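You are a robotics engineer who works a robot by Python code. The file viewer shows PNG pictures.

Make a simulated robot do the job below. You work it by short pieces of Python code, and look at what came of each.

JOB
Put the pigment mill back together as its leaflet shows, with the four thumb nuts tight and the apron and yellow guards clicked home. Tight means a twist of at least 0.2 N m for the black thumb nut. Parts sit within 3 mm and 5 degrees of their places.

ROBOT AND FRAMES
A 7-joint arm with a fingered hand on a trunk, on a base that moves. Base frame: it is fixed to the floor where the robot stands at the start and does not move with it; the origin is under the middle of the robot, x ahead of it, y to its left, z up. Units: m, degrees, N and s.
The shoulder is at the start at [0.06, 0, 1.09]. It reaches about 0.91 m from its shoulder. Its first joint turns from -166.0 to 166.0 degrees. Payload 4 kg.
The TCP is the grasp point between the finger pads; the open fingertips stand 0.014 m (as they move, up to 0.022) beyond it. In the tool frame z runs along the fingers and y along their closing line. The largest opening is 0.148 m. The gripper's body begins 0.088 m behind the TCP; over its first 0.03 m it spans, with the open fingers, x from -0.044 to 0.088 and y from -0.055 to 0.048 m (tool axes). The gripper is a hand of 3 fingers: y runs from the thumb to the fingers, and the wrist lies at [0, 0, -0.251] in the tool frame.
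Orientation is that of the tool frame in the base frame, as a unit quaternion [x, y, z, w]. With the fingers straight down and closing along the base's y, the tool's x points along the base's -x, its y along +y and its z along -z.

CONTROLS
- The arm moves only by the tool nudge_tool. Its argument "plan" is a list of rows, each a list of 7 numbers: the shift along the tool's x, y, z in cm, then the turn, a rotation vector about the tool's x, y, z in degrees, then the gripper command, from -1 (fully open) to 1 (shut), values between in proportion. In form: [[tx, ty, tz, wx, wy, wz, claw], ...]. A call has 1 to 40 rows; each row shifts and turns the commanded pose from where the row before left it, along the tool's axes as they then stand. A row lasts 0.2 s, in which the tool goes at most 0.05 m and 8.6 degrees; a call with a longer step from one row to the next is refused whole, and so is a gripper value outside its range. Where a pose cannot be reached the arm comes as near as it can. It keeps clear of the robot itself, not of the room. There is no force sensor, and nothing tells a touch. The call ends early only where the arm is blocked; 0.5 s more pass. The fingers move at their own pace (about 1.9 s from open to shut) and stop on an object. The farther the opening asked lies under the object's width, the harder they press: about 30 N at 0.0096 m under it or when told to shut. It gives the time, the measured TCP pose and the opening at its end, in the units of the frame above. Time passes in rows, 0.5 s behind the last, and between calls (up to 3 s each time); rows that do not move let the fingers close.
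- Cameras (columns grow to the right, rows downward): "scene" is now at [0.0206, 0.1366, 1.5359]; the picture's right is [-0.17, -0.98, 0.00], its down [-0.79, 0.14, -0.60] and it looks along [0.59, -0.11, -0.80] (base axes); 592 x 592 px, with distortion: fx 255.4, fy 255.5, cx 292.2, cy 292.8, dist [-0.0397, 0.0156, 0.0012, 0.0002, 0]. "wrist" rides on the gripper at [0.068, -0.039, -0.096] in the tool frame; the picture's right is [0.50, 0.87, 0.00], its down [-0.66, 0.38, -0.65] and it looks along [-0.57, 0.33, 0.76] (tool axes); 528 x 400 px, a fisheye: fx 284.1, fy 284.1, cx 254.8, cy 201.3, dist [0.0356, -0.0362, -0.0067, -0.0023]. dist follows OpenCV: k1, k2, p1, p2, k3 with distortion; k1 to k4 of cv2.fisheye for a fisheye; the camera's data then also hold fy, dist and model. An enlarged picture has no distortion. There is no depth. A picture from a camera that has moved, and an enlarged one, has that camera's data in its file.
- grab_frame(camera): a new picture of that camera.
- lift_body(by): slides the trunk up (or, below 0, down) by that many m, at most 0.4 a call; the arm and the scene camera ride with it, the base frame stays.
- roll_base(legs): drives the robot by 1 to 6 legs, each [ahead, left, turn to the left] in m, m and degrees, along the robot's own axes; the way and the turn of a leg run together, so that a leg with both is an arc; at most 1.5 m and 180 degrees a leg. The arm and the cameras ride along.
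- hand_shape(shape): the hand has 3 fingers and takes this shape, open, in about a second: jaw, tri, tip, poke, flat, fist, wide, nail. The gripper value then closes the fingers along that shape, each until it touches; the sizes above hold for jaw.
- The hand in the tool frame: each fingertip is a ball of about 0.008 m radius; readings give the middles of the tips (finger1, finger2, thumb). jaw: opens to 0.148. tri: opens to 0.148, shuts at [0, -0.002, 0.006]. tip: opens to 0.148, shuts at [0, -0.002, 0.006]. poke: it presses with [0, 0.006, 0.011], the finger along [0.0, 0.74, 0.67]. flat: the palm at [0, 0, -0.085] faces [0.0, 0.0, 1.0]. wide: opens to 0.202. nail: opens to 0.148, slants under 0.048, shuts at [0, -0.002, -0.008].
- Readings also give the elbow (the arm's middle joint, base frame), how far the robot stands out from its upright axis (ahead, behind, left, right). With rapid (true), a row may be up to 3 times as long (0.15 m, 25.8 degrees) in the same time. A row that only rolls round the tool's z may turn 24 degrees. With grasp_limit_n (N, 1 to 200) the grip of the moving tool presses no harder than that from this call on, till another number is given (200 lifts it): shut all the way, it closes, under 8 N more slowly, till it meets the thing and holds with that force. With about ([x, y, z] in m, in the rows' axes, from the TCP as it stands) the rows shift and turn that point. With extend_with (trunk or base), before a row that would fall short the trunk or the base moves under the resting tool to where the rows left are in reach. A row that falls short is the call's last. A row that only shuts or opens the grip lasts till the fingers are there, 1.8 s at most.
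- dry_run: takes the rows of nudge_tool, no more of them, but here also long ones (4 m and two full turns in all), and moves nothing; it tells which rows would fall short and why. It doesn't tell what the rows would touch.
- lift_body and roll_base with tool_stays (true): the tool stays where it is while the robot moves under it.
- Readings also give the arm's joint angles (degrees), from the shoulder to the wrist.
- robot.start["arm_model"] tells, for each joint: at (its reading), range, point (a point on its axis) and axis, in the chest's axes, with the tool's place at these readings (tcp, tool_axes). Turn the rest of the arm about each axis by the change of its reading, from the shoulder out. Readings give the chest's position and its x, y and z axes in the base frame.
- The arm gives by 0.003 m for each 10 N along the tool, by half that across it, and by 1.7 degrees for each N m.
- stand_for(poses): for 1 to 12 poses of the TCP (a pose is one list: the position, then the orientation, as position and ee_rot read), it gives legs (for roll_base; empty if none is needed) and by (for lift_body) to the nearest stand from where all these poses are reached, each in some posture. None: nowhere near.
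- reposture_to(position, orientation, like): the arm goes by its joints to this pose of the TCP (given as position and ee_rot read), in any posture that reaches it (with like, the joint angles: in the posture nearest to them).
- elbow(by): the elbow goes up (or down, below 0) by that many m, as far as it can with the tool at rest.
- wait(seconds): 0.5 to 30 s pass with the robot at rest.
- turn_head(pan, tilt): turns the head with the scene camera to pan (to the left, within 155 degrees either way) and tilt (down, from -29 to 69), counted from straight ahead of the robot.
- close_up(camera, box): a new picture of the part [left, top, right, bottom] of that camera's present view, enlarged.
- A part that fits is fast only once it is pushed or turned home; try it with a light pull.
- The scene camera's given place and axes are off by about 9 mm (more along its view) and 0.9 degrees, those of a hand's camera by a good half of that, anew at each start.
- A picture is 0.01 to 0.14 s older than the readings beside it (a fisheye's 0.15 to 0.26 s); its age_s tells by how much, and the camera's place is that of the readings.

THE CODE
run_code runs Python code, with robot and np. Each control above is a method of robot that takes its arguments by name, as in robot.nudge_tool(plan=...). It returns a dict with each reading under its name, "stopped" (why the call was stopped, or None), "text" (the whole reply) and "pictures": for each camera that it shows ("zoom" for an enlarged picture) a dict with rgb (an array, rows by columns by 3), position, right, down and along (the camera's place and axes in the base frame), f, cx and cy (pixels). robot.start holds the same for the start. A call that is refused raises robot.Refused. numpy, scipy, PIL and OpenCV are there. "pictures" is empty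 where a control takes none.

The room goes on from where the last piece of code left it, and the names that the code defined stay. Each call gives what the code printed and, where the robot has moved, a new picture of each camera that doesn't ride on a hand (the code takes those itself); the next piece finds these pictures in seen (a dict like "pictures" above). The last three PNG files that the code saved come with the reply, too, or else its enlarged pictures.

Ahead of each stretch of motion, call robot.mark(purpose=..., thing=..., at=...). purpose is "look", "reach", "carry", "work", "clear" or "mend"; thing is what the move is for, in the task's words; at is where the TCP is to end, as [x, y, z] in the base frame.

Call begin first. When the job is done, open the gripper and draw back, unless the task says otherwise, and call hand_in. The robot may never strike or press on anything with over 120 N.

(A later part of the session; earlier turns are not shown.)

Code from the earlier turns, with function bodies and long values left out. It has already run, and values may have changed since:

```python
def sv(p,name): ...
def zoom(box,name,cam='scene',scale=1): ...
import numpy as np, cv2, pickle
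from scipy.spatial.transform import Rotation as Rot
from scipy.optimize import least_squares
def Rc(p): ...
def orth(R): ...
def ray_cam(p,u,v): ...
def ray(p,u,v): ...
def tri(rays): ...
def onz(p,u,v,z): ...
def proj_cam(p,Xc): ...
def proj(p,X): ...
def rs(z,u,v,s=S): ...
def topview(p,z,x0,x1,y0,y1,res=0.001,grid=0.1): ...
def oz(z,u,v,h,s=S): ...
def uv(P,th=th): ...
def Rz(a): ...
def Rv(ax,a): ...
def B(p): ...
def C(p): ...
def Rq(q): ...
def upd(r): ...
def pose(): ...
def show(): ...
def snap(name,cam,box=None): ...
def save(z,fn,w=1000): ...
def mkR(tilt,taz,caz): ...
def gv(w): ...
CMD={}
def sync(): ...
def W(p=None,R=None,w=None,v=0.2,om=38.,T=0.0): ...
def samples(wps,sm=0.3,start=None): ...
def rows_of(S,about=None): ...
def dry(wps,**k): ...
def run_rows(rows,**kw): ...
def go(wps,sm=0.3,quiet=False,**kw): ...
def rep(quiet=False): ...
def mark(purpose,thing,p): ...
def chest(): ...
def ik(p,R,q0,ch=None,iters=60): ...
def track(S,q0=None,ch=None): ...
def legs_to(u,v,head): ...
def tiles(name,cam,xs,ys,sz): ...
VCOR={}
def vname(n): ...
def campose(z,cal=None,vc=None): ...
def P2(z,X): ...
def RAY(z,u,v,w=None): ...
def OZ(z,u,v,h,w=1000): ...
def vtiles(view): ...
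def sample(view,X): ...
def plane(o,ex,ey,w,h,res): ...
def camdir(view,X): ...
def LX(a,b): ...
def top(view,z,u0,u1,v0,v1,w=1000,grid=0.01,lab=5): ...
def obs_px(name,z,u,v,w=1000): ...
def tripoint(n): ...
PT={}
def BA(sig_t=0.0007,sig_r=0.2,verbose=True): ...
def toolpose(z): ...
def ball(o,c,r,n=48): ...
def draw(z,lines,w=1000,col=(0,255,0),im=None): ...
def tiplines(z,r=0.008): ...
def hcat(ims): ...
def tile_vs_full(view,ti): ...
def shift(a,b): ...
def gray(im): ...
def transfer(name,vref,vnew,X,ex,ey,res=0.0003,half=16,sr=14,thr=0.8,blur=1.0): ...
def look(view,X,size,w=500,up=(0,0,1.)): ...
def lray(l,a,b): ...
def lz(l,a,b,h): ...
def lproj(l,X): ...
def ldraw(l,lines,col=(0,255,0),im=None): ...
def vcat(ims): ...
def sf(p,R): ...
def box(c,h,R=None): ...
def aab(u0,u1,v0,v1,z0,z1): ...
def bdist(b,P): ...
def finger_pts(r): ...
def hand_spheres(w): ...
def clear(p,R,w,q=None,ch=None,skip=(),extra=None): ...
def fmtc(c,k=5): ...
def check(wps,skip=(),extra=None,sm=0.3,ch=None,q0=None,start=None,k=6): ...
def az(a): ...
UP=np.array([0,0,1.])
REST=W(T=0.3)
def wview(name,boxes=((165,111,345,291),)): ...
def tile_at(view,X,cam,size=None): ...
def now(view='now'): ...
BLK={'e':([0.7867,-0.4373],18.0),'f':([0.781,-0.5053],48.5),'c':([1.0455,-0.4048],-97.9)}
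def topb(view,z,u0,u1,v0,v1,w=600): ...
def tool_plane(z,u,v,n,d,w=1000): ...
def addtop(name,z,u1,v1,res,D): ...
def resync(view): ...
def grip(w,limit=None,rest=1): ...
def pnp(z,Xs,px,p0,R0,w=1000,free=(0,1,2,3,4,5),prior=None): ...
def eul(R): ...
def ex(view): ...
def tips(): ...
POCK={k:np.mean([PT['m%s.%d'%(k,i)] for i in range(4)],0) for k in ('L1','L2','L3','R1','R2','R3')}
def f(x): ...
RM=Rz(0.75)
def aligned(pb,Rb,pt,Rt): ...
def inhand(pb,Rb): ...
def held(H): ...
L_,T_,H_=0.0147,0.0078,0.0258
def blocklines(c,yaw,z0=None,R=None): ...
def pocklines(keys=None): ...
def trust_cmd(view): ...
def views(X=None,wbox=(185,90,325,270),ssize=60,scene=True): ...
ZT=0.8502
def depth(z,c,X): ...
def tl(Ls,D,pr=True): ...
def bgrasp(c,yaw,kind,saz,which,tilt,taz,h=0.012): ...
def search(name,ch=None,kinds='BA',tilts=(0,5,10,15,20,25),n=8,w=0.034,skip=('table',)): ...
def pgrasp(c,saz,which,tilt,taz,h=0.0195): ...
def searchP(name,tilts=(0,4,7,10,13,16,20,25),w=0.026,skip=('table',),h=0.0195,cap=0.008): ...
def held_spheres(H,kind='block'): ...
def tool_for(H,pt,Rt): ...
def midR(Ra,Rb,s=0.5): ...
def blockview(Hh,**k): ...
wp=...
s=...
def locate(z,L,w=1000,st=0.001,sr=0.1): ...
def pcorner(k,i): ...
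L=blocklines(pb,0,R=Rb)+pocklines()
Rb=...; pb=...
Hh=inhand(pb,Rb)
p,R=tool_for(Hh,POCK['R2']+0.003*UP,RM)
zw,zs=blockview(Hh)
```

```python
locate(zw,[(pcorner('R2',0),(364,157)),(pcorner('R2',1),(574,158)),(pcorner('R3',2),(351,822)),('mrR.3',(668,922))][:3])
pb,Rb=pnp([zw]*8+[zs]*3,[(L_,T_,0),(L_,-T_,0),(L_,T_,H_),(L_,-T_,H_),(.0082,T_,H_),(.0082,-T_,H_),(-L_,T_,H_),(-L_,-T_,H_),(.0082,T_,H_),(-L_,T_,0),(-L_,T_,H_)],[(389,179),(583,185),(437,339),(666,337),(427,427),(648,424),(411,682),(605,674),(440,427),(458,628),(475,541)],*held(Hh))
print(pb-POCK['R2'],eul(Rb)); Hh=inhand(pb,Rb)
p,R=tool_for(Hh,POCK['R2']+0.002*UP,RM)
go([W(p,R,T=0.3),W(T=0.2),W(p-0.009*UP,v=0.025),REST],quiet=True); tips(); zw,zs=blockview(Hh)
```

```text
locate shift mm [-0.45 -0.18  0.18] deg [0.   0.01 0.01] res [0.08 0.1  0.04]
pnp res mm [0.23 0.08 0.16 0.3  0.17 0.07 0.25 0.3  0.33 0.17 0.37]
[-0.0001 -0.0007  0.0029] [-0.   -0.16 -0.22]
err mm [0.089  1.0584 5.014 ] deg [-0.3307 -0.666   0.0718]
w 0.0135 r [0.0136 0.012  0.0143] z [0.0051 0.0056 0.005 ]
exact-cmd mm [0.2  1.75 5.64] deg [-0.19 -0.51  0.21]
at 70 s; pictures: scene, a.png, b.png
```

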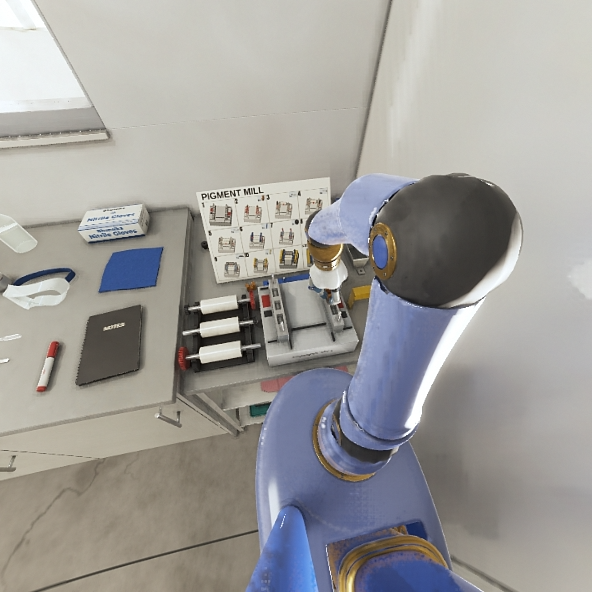

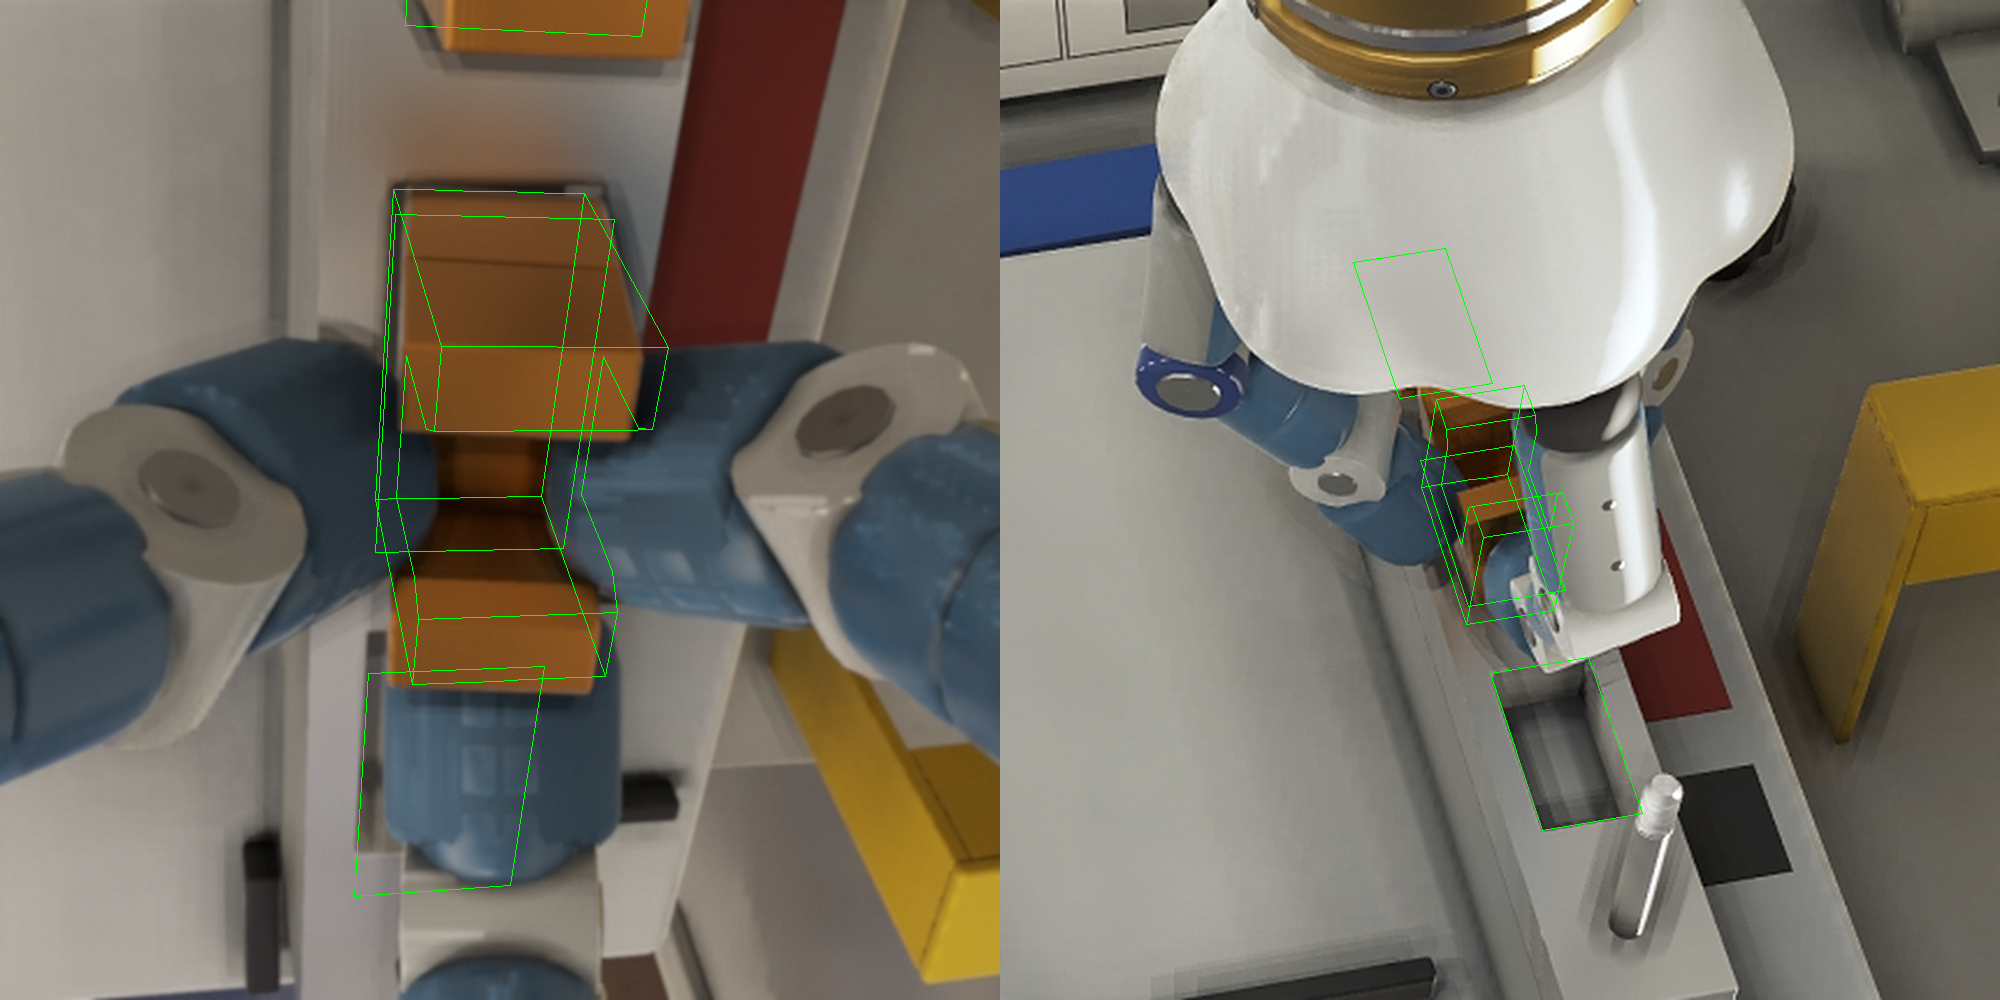

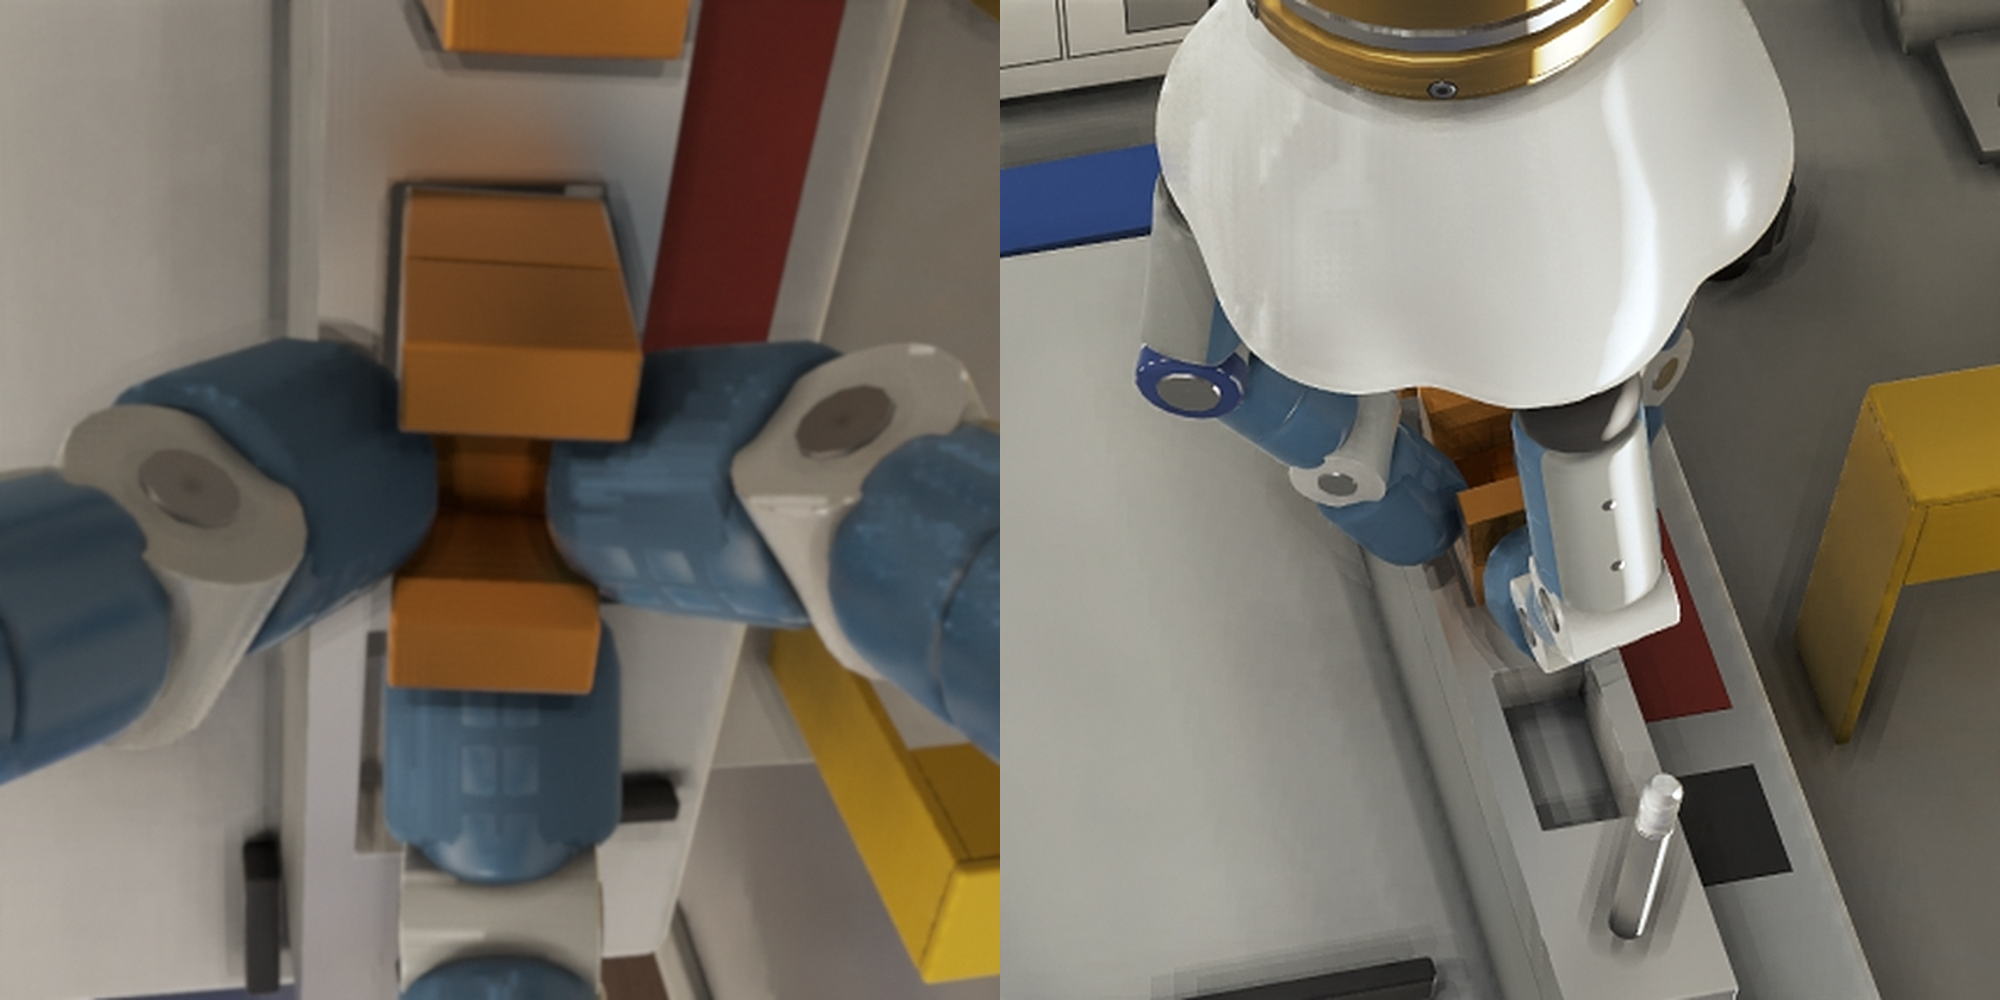

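```python
VCOR.pop(vname(zw['name']))
locate(zw,[(pcorner('R2',0),(391,183)),(pcorner('R2',1),(603,184)),(pcorner('R3',2),(355,852)),(pcorner('R3',0),(367,632))],st=0.001)
pb,Rb=pnp([zw]*8+[zs]*3,[(L_,T_,0),(L_,-T_,0),(L_,T_,H_),(L_,-T_,H_),(.0082,T_,H_),(.0082,-T_,H_),(-L_,T_,H_),(-L_,-T_,H_),(-.0082,T_,H_),(-L_,T_,H_),(-L_,T_,0)],[(410,194),(602,198),(406,343),(642,350),(402,430),(629,439),(389,686),(591,693),(458,493),(466,525),(479,604)],*held(Hh))
print(pb-POCK['R2'],eul(Rb))
for sx in (1,-1):
    for sy in (1,-1): print(sx,sy,1000*RM.T@(pb+Rb@[sx*L_,sy*T_,0]-POCK['R2']))
print(toolpose(zw)[0]-CMD['p'])
L=blocklines(pb,0,R=Rb)+pocklines(); hcat([draw(z,L) for z in (zw,zs)]).save('a.png')
```

```text
locate shift mm [-0.32 -1.21  0.51] deg [-0.01  0.   -0.05] res [0.2  0.18 0.1  0.08]
pnp res mm [0.35 0.44 0.14 0.52 0.24 0.33 0.43 0.57 0.66 1.16 0.36]
[-0.0002 -0.001  -0.0001] [-8.38  0.32  1.36]
1 1 [14.3988  6.9135 -1.3549]
1 -1 [14.5744 -8.5192  0.9173]
-1 1 [-14.9991   6.603   -1.1915]
-1 -1 [-14.8235  -8.8297   1.0807]
[-0.0001  0.0005  0.0061]
at 70 s; pictures: a.png
```

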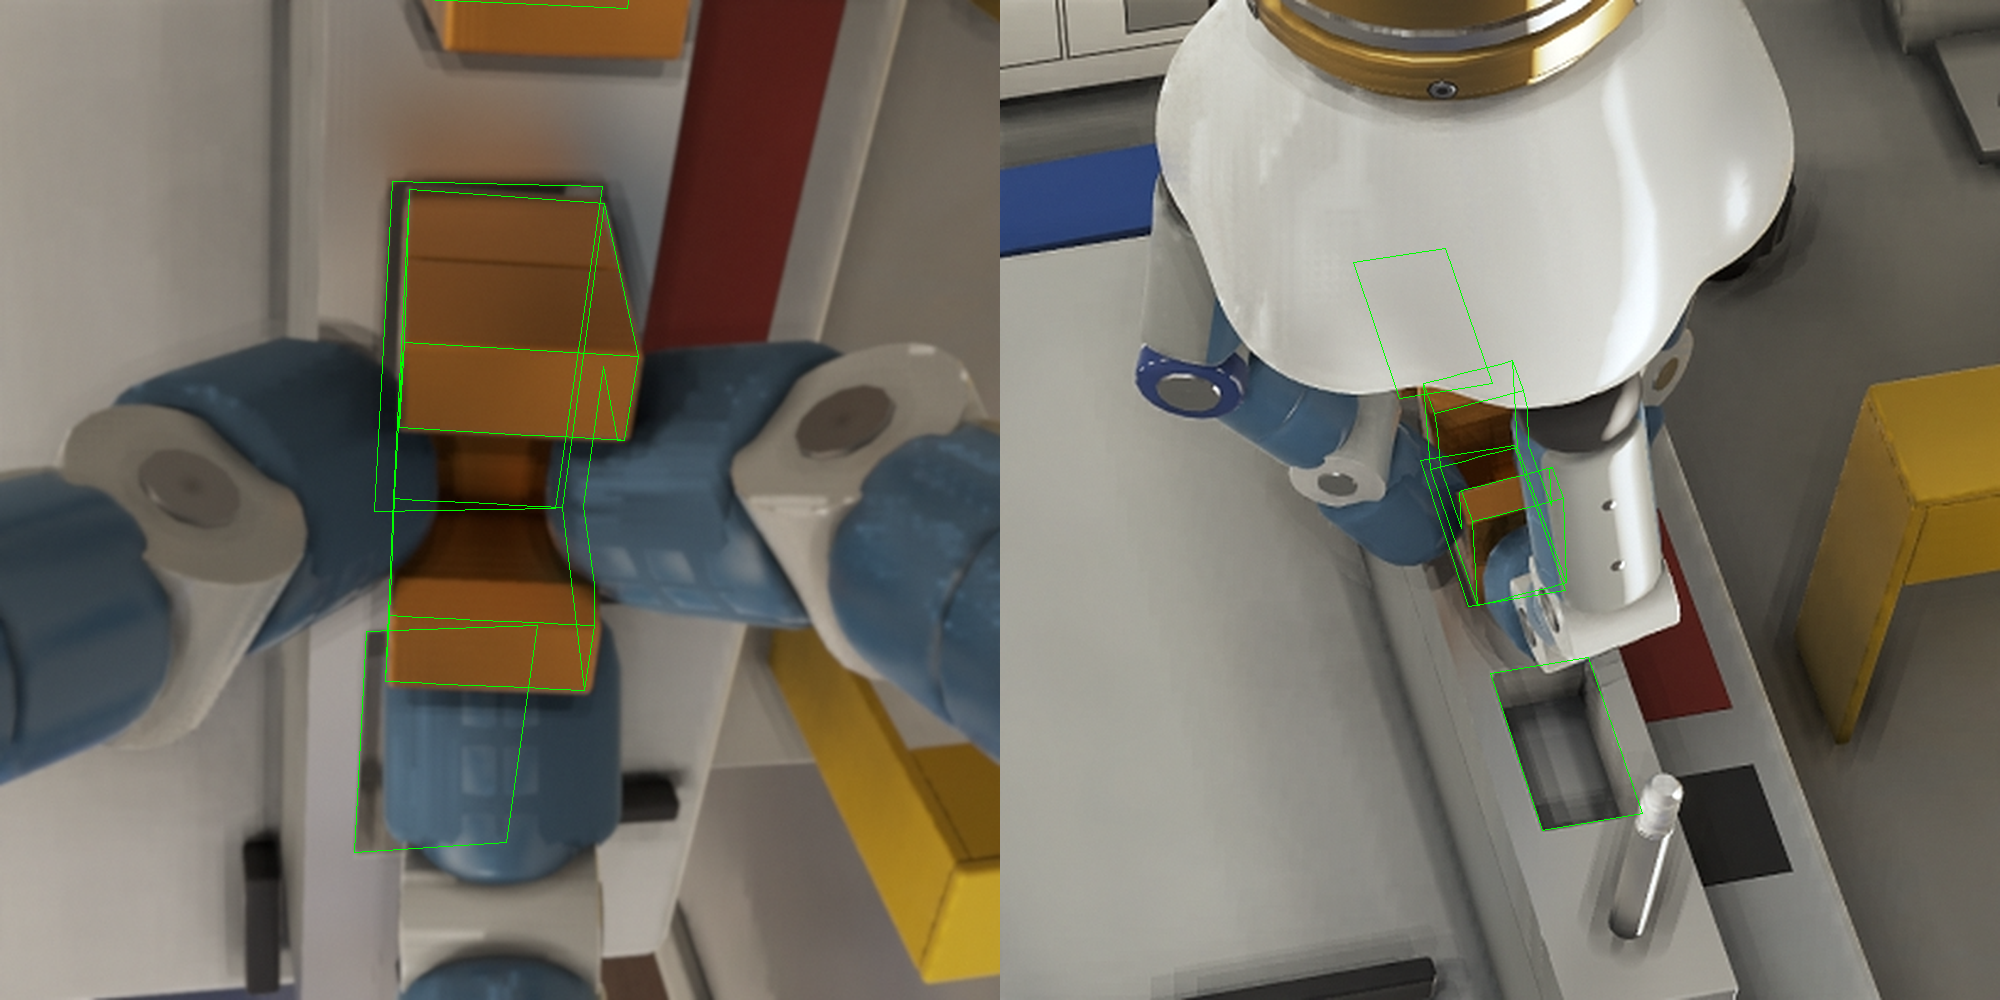

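```python
pt_,Rt_=toolpose(zw); Hh=(Rt_.T@(pb-pt_),Rt_.T@Rb)
mark('mend','bearing block',CMD['p'])
p,R=tool_for(Hh,POCK['R2']+np.array([0,0.0004,0.0003]),Rv([1,0,0],-4)@RM)
print(p-CMD['p'])
go([W(CMD['p']+0.006*UP,T=0.3),W(p,R,T=0.4),REST],quiet=True); tips(); zw,zs=blockview(Hh)
```

```text
[0.     0.0003 0.0067]
err mm [ 0.6351 -0.3874 -1.4987] deg [ 0.0055 -0.2041  0.0765]
w 0.0142 r [0.0136 0.0121 0.0143] z [0.0051 0.0055 0.005 ]
exact-cmd mm [-1.21 -0.16  1.12] deg [-0.06 -0.26  0.02]
at 72 s; pictures: scene, a.png, b.png
```

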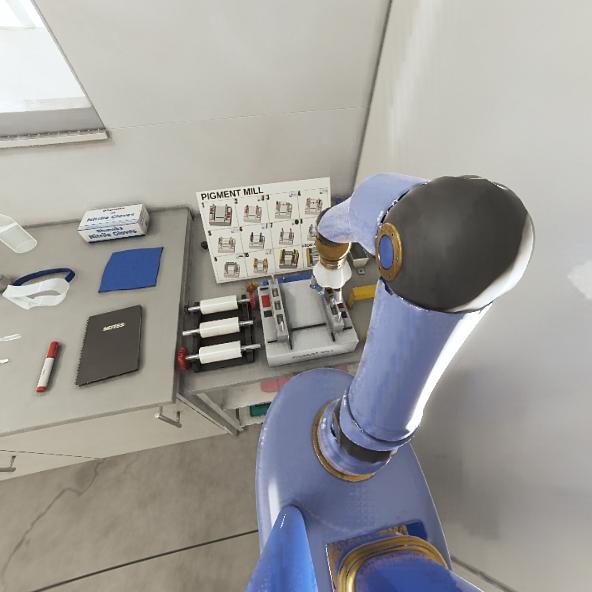

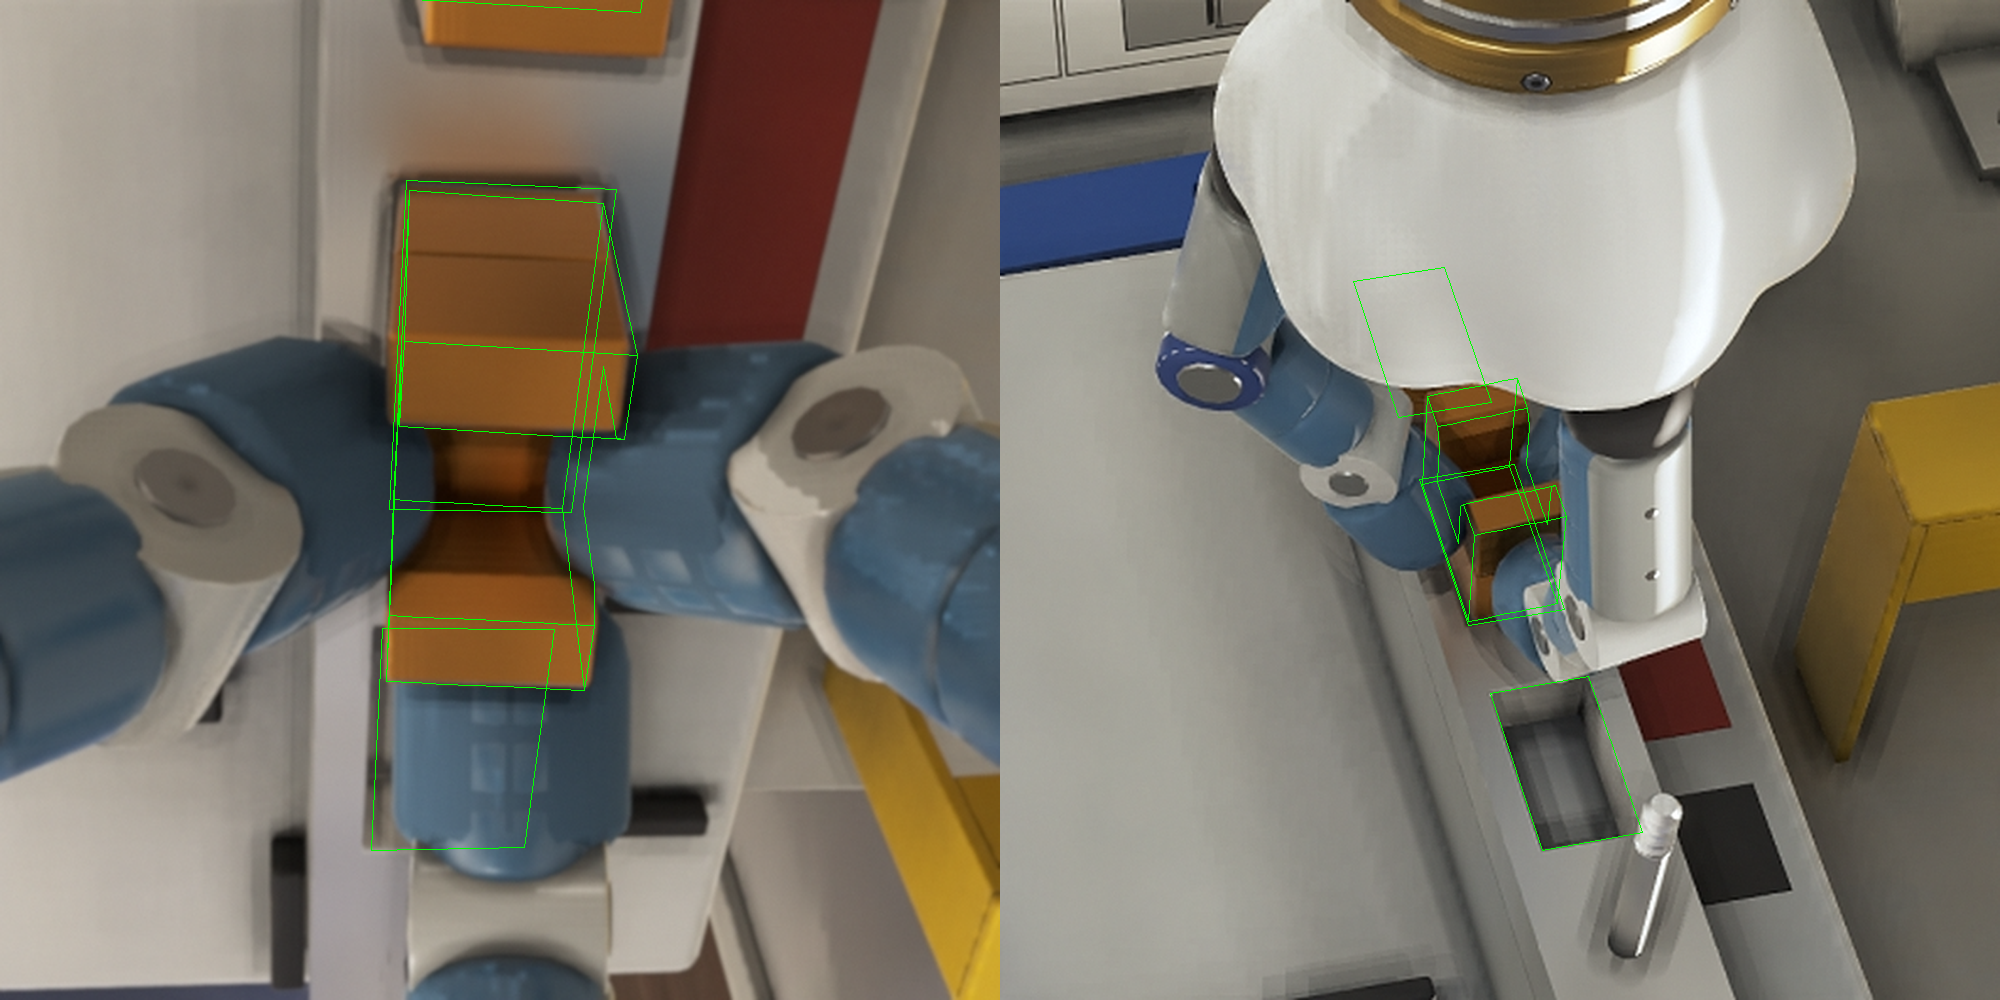

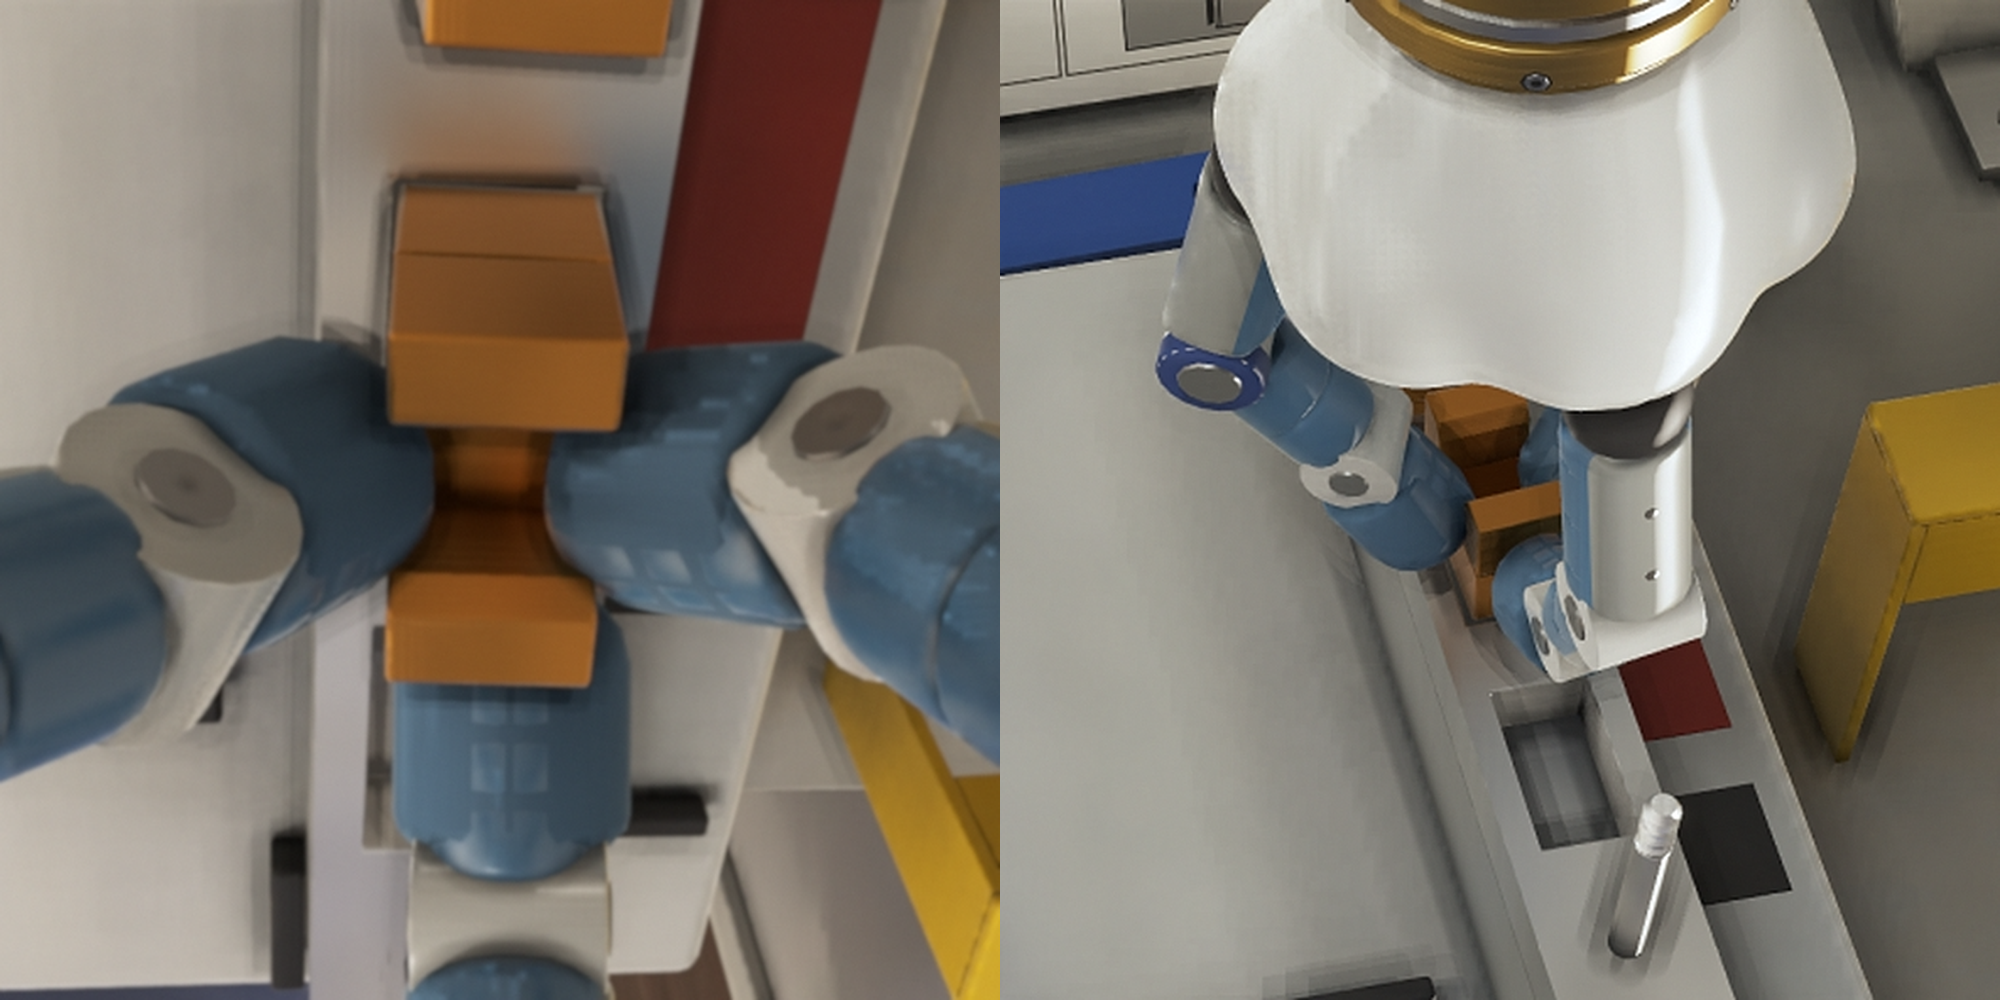

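```python
vw,vs=vname(zw['name']),vname(zs['name'])
z1=tile_at(vs,POCK['R2']+np.array([-0.008,0,0.01]),'scene',20); z2=tile_at(vw,POCK['R2']+np.array([0.012,0,0.006]),'wrist',50)
hcat([draw(z1,[]),draw(z2,[])]).save('a.png')
hcat([draw(z1,pocklines()),draw(z2,pocklines())]).save('b.png')
```

```text
at 72 s; pictures: a.png, b.png
```

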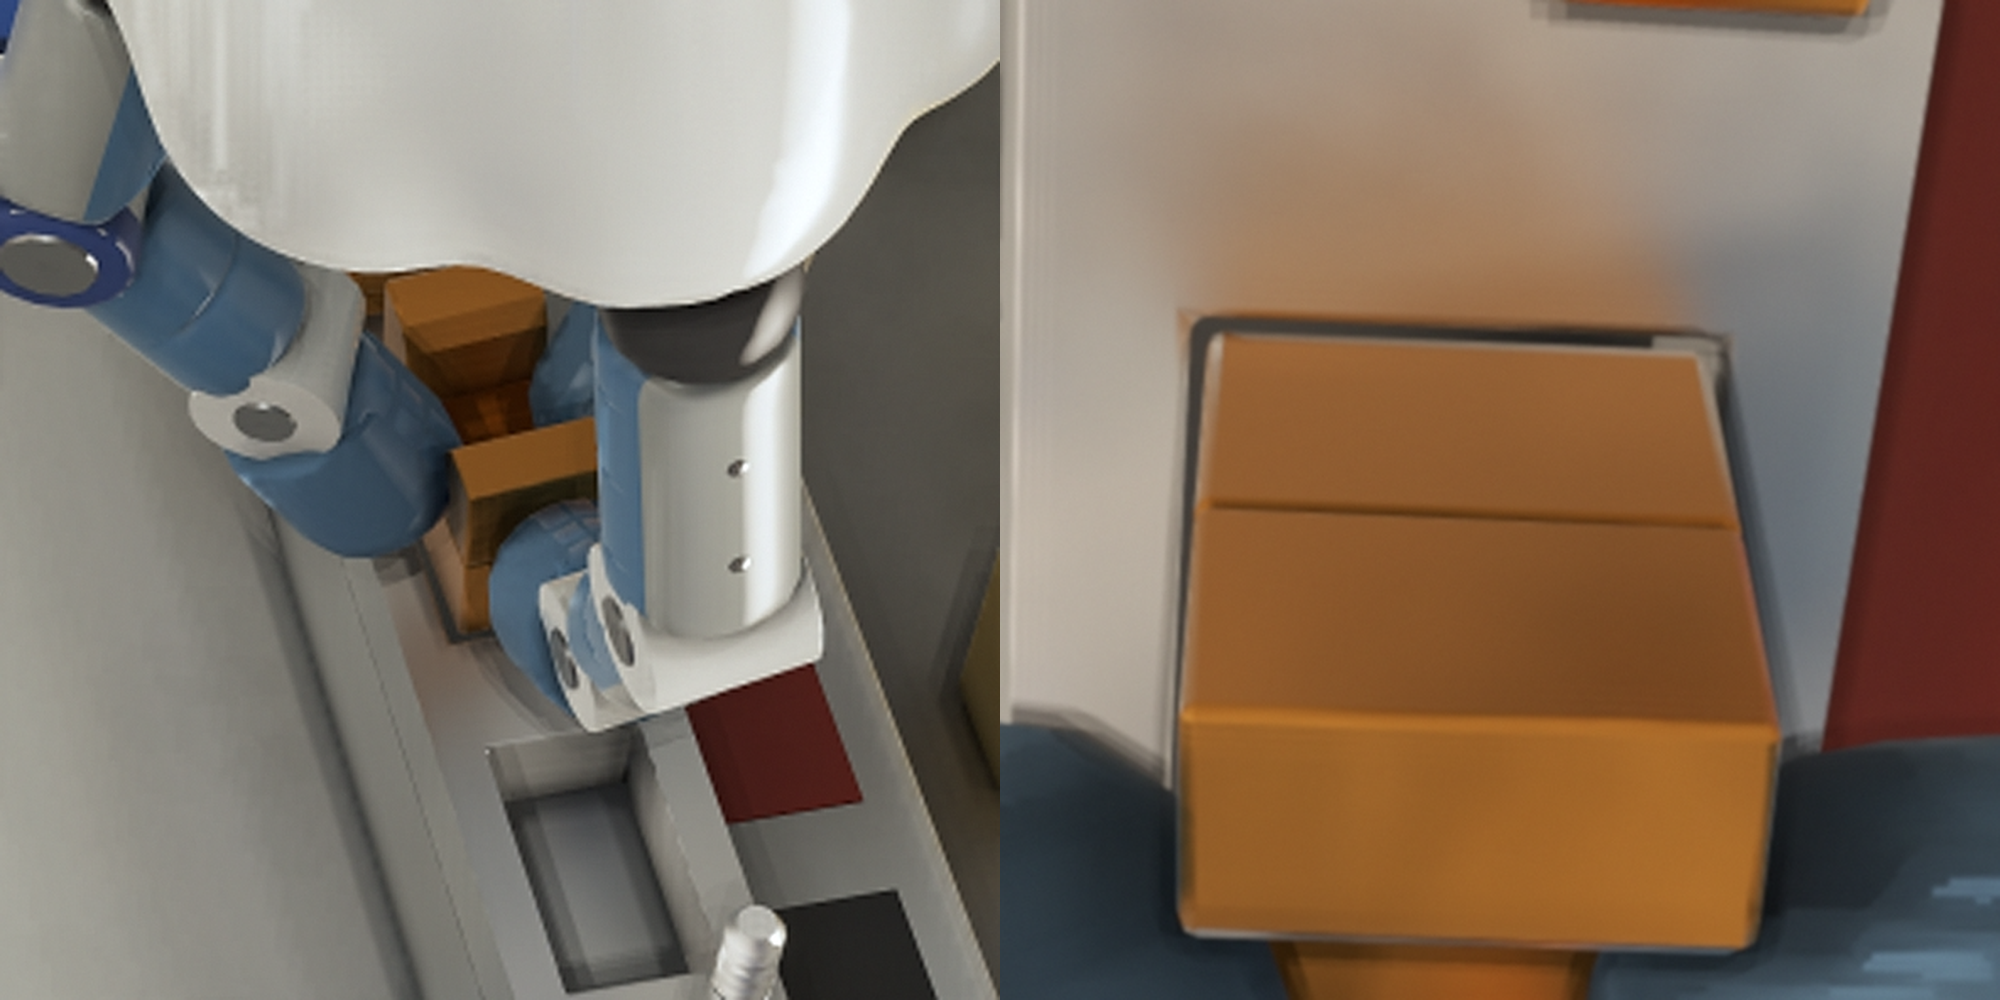

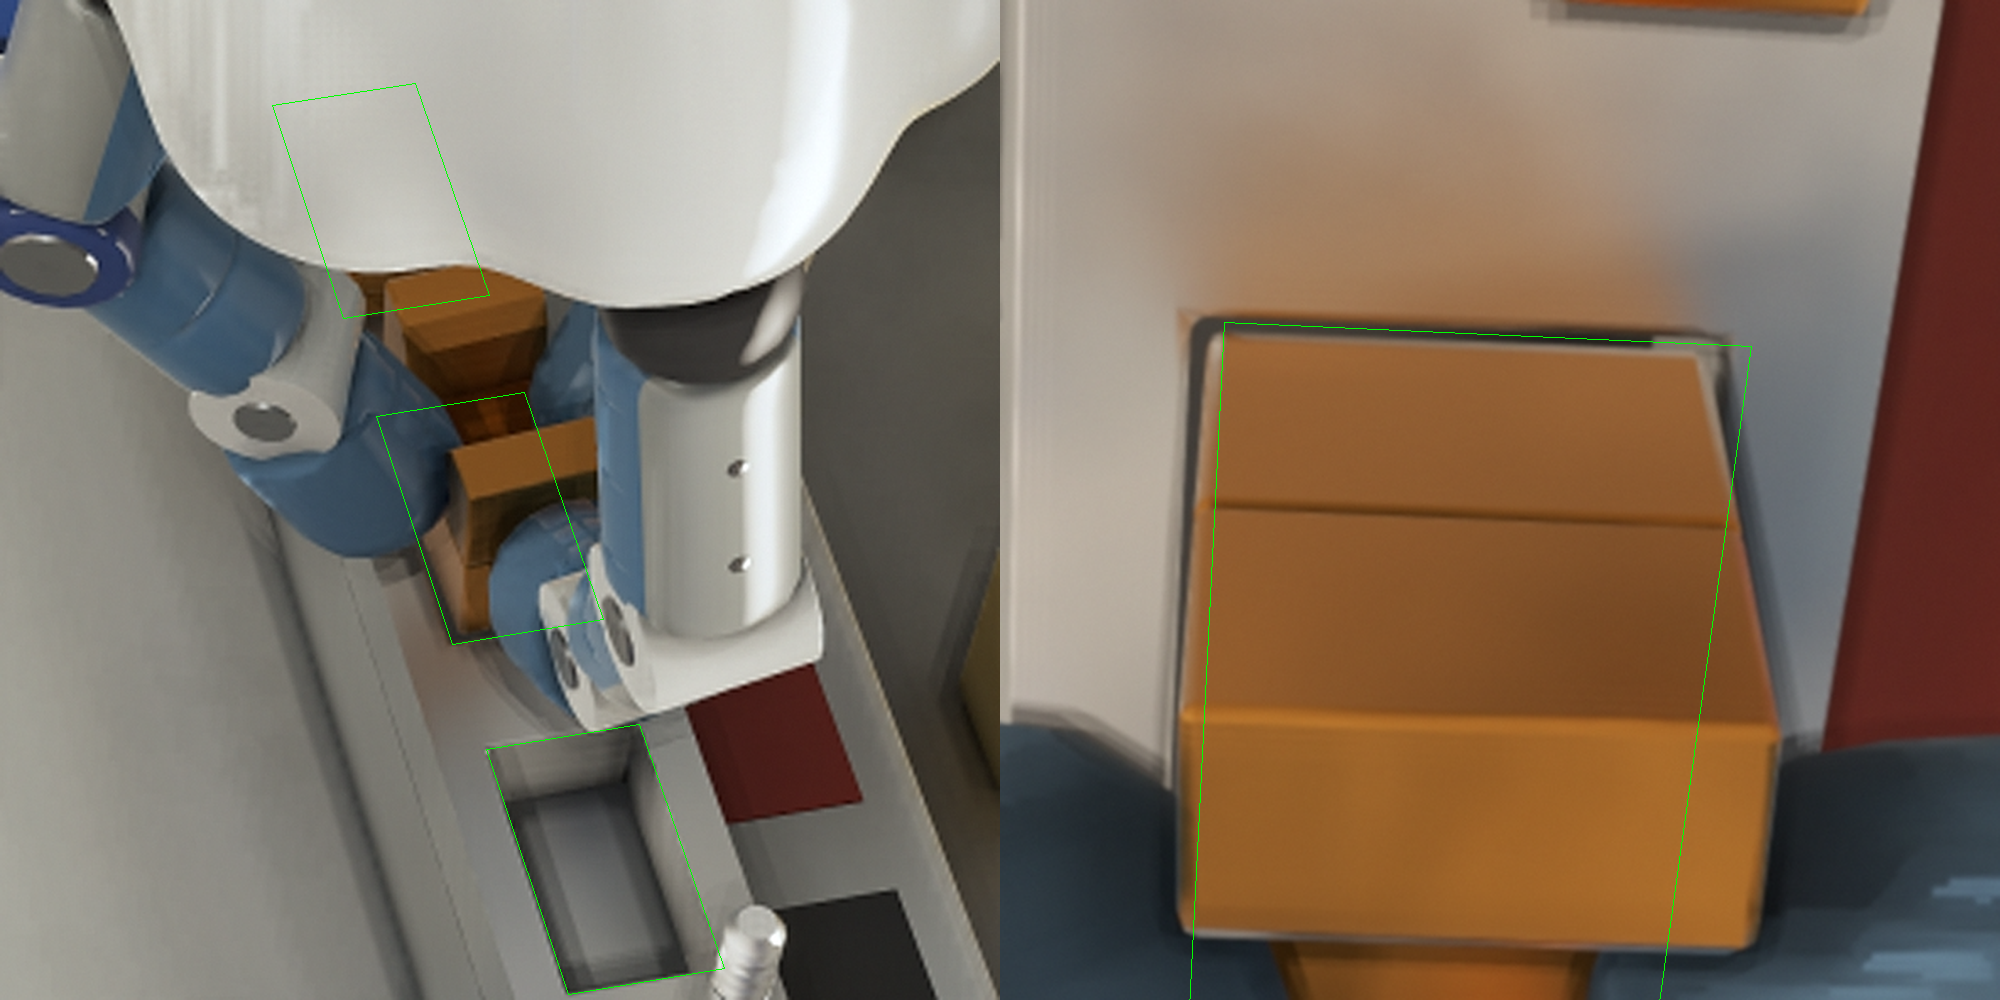

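```python
L_,T_,H_=0.0149,0.008,0.026
def rot_about(p,R,X,Rd): return X+Rd@(p-X),Rd@R
p,R=rot_about(CMD['p'],CMD['R'],POCK['R2']+np.array([0.015,0,0]),Rz(-2.2))
p2,R2=rot_about(p,R,POCK['R2']+np.array([0,0.008,0]),Rv([1,0,0],3))
go([W(p,R,T=0.4),W(p2-0.003*UP,R2,T=0.5),REST],quiet=True); tips(); zw,zs=views()
vw,vs=vname(zw['name']),vname(zs['name'])
z1=tile_at(vs,POCK['R2']+np.array([-0.008,0,0.01]),'scene',20); hcat([draw(z1,[]),draw(zw,pocklines())]).save('a.png')
```

```text
err mm [-0.1346 -0.5044 -0.5849] deg [-0.0525 -0.33    0.0379]
w 0.014 r [0.0136 0.0112 0.0143] z [0.0051 0.0063 0.005 ]
exact-cmd mm [-0.61 -0.91 -0.47] deg [-0.04 -0.34  0.02]
at 73 s; pictures: scene, a.png
```

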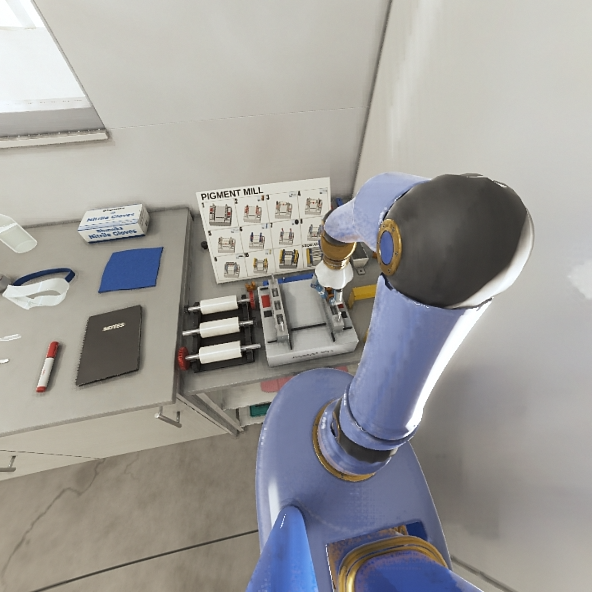

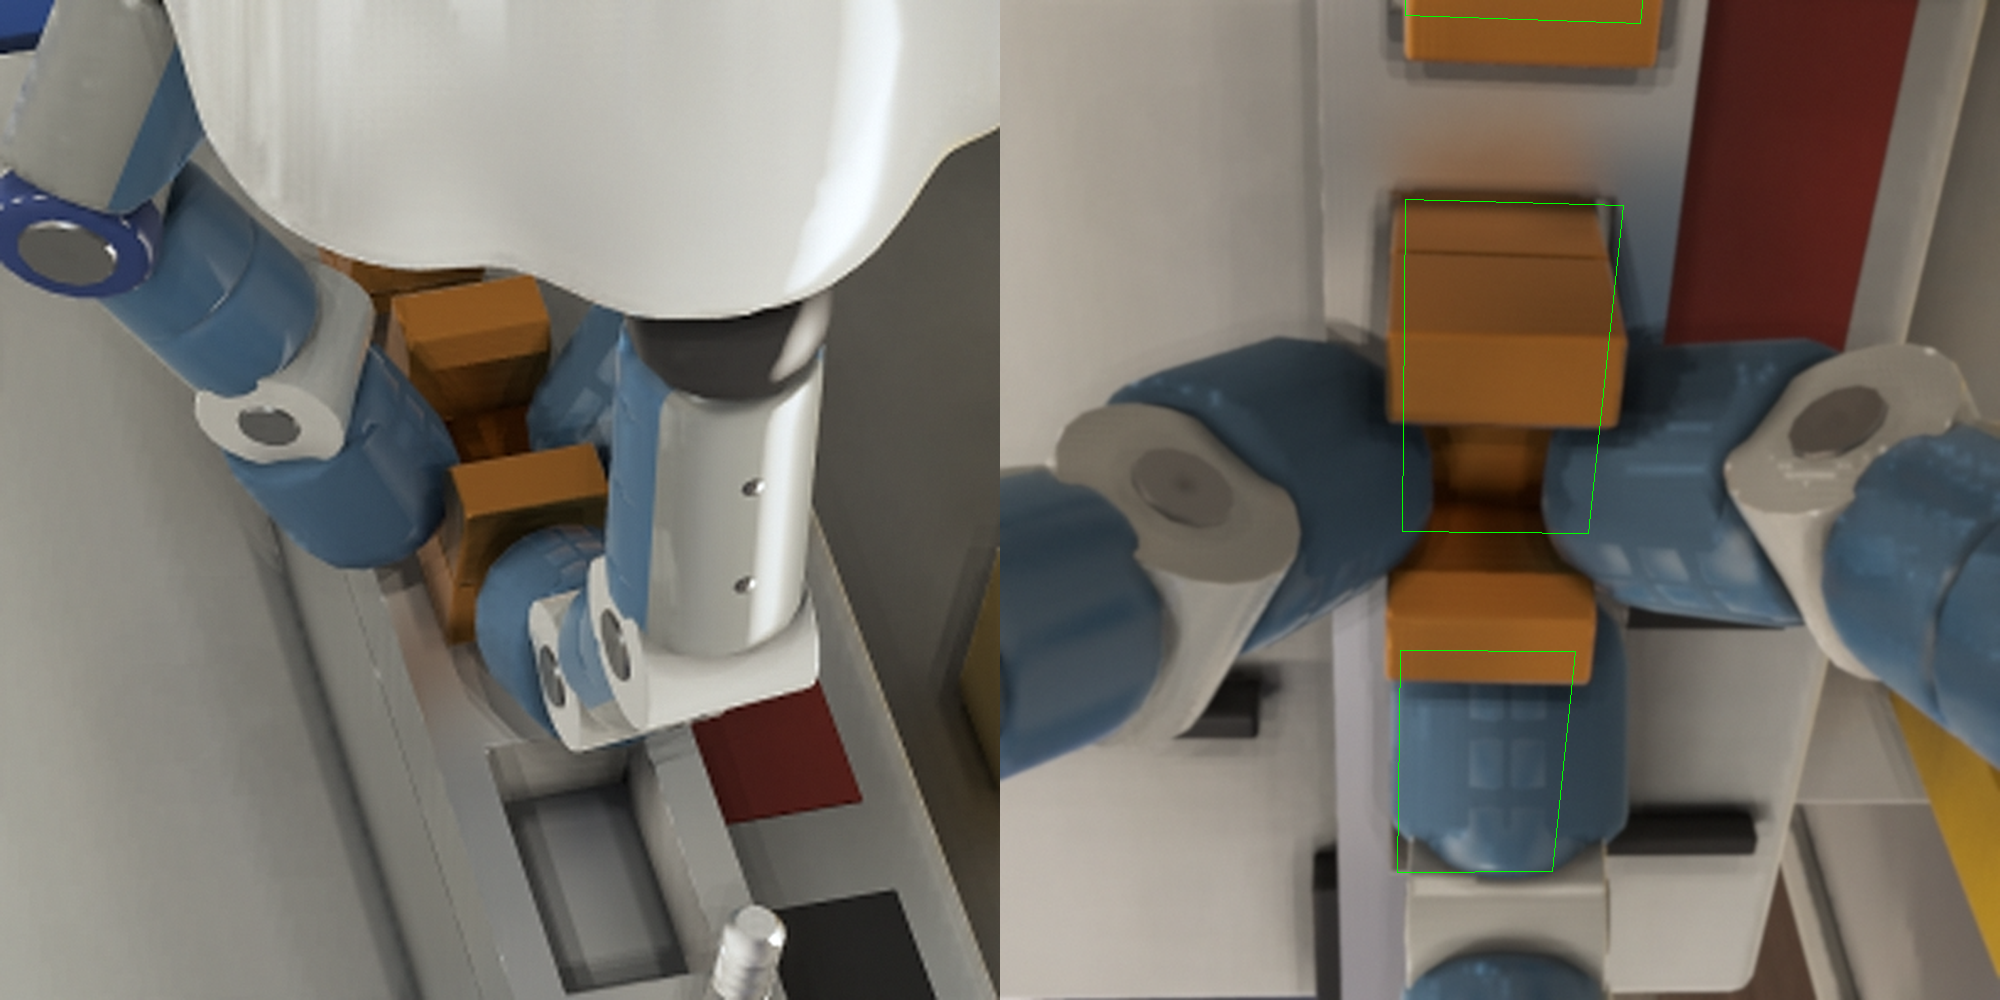

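```python
mark('carry','bearing block',CMD['p']-0.004*UP)
go([W(CMD['p']-0.004*UP,T=0.3)],quiet=True)
mark('clear','bearing block',CMD['p']+0.03*UP)
grip(0.028,rest=0)
go([W(CMD['p']+0.03*UP,v=0.1),REST],quiet=True)
zw,zs=views(X=POCK['R2'])
def seated(keys): return sum([blocklines(POCK[k]-0.0113*UP,0.75) for k in keys],[])
hcat([draw(z,seated(['R1','R2'])) for z in (zw,zs)]).save('a.png')
```

```text
err mm [-0.1363 -1.0143 -0.2849] deg [ 0.0951 -0.2607 -0.0748]
t 75.7 width 0.0279 r [0.0216 0.0205 0.0224] z [0.0062 0.0061 0.0062] None
err mm [-0.9185 -0.3449  0.8151] deg [0.2024 0.0674 0.0324]
exact-cmd mm [-0.38 -0.3   0.45] deg [ 0.16  0.09 -0.01]
at 77 s; pictures: scene, a.png
```

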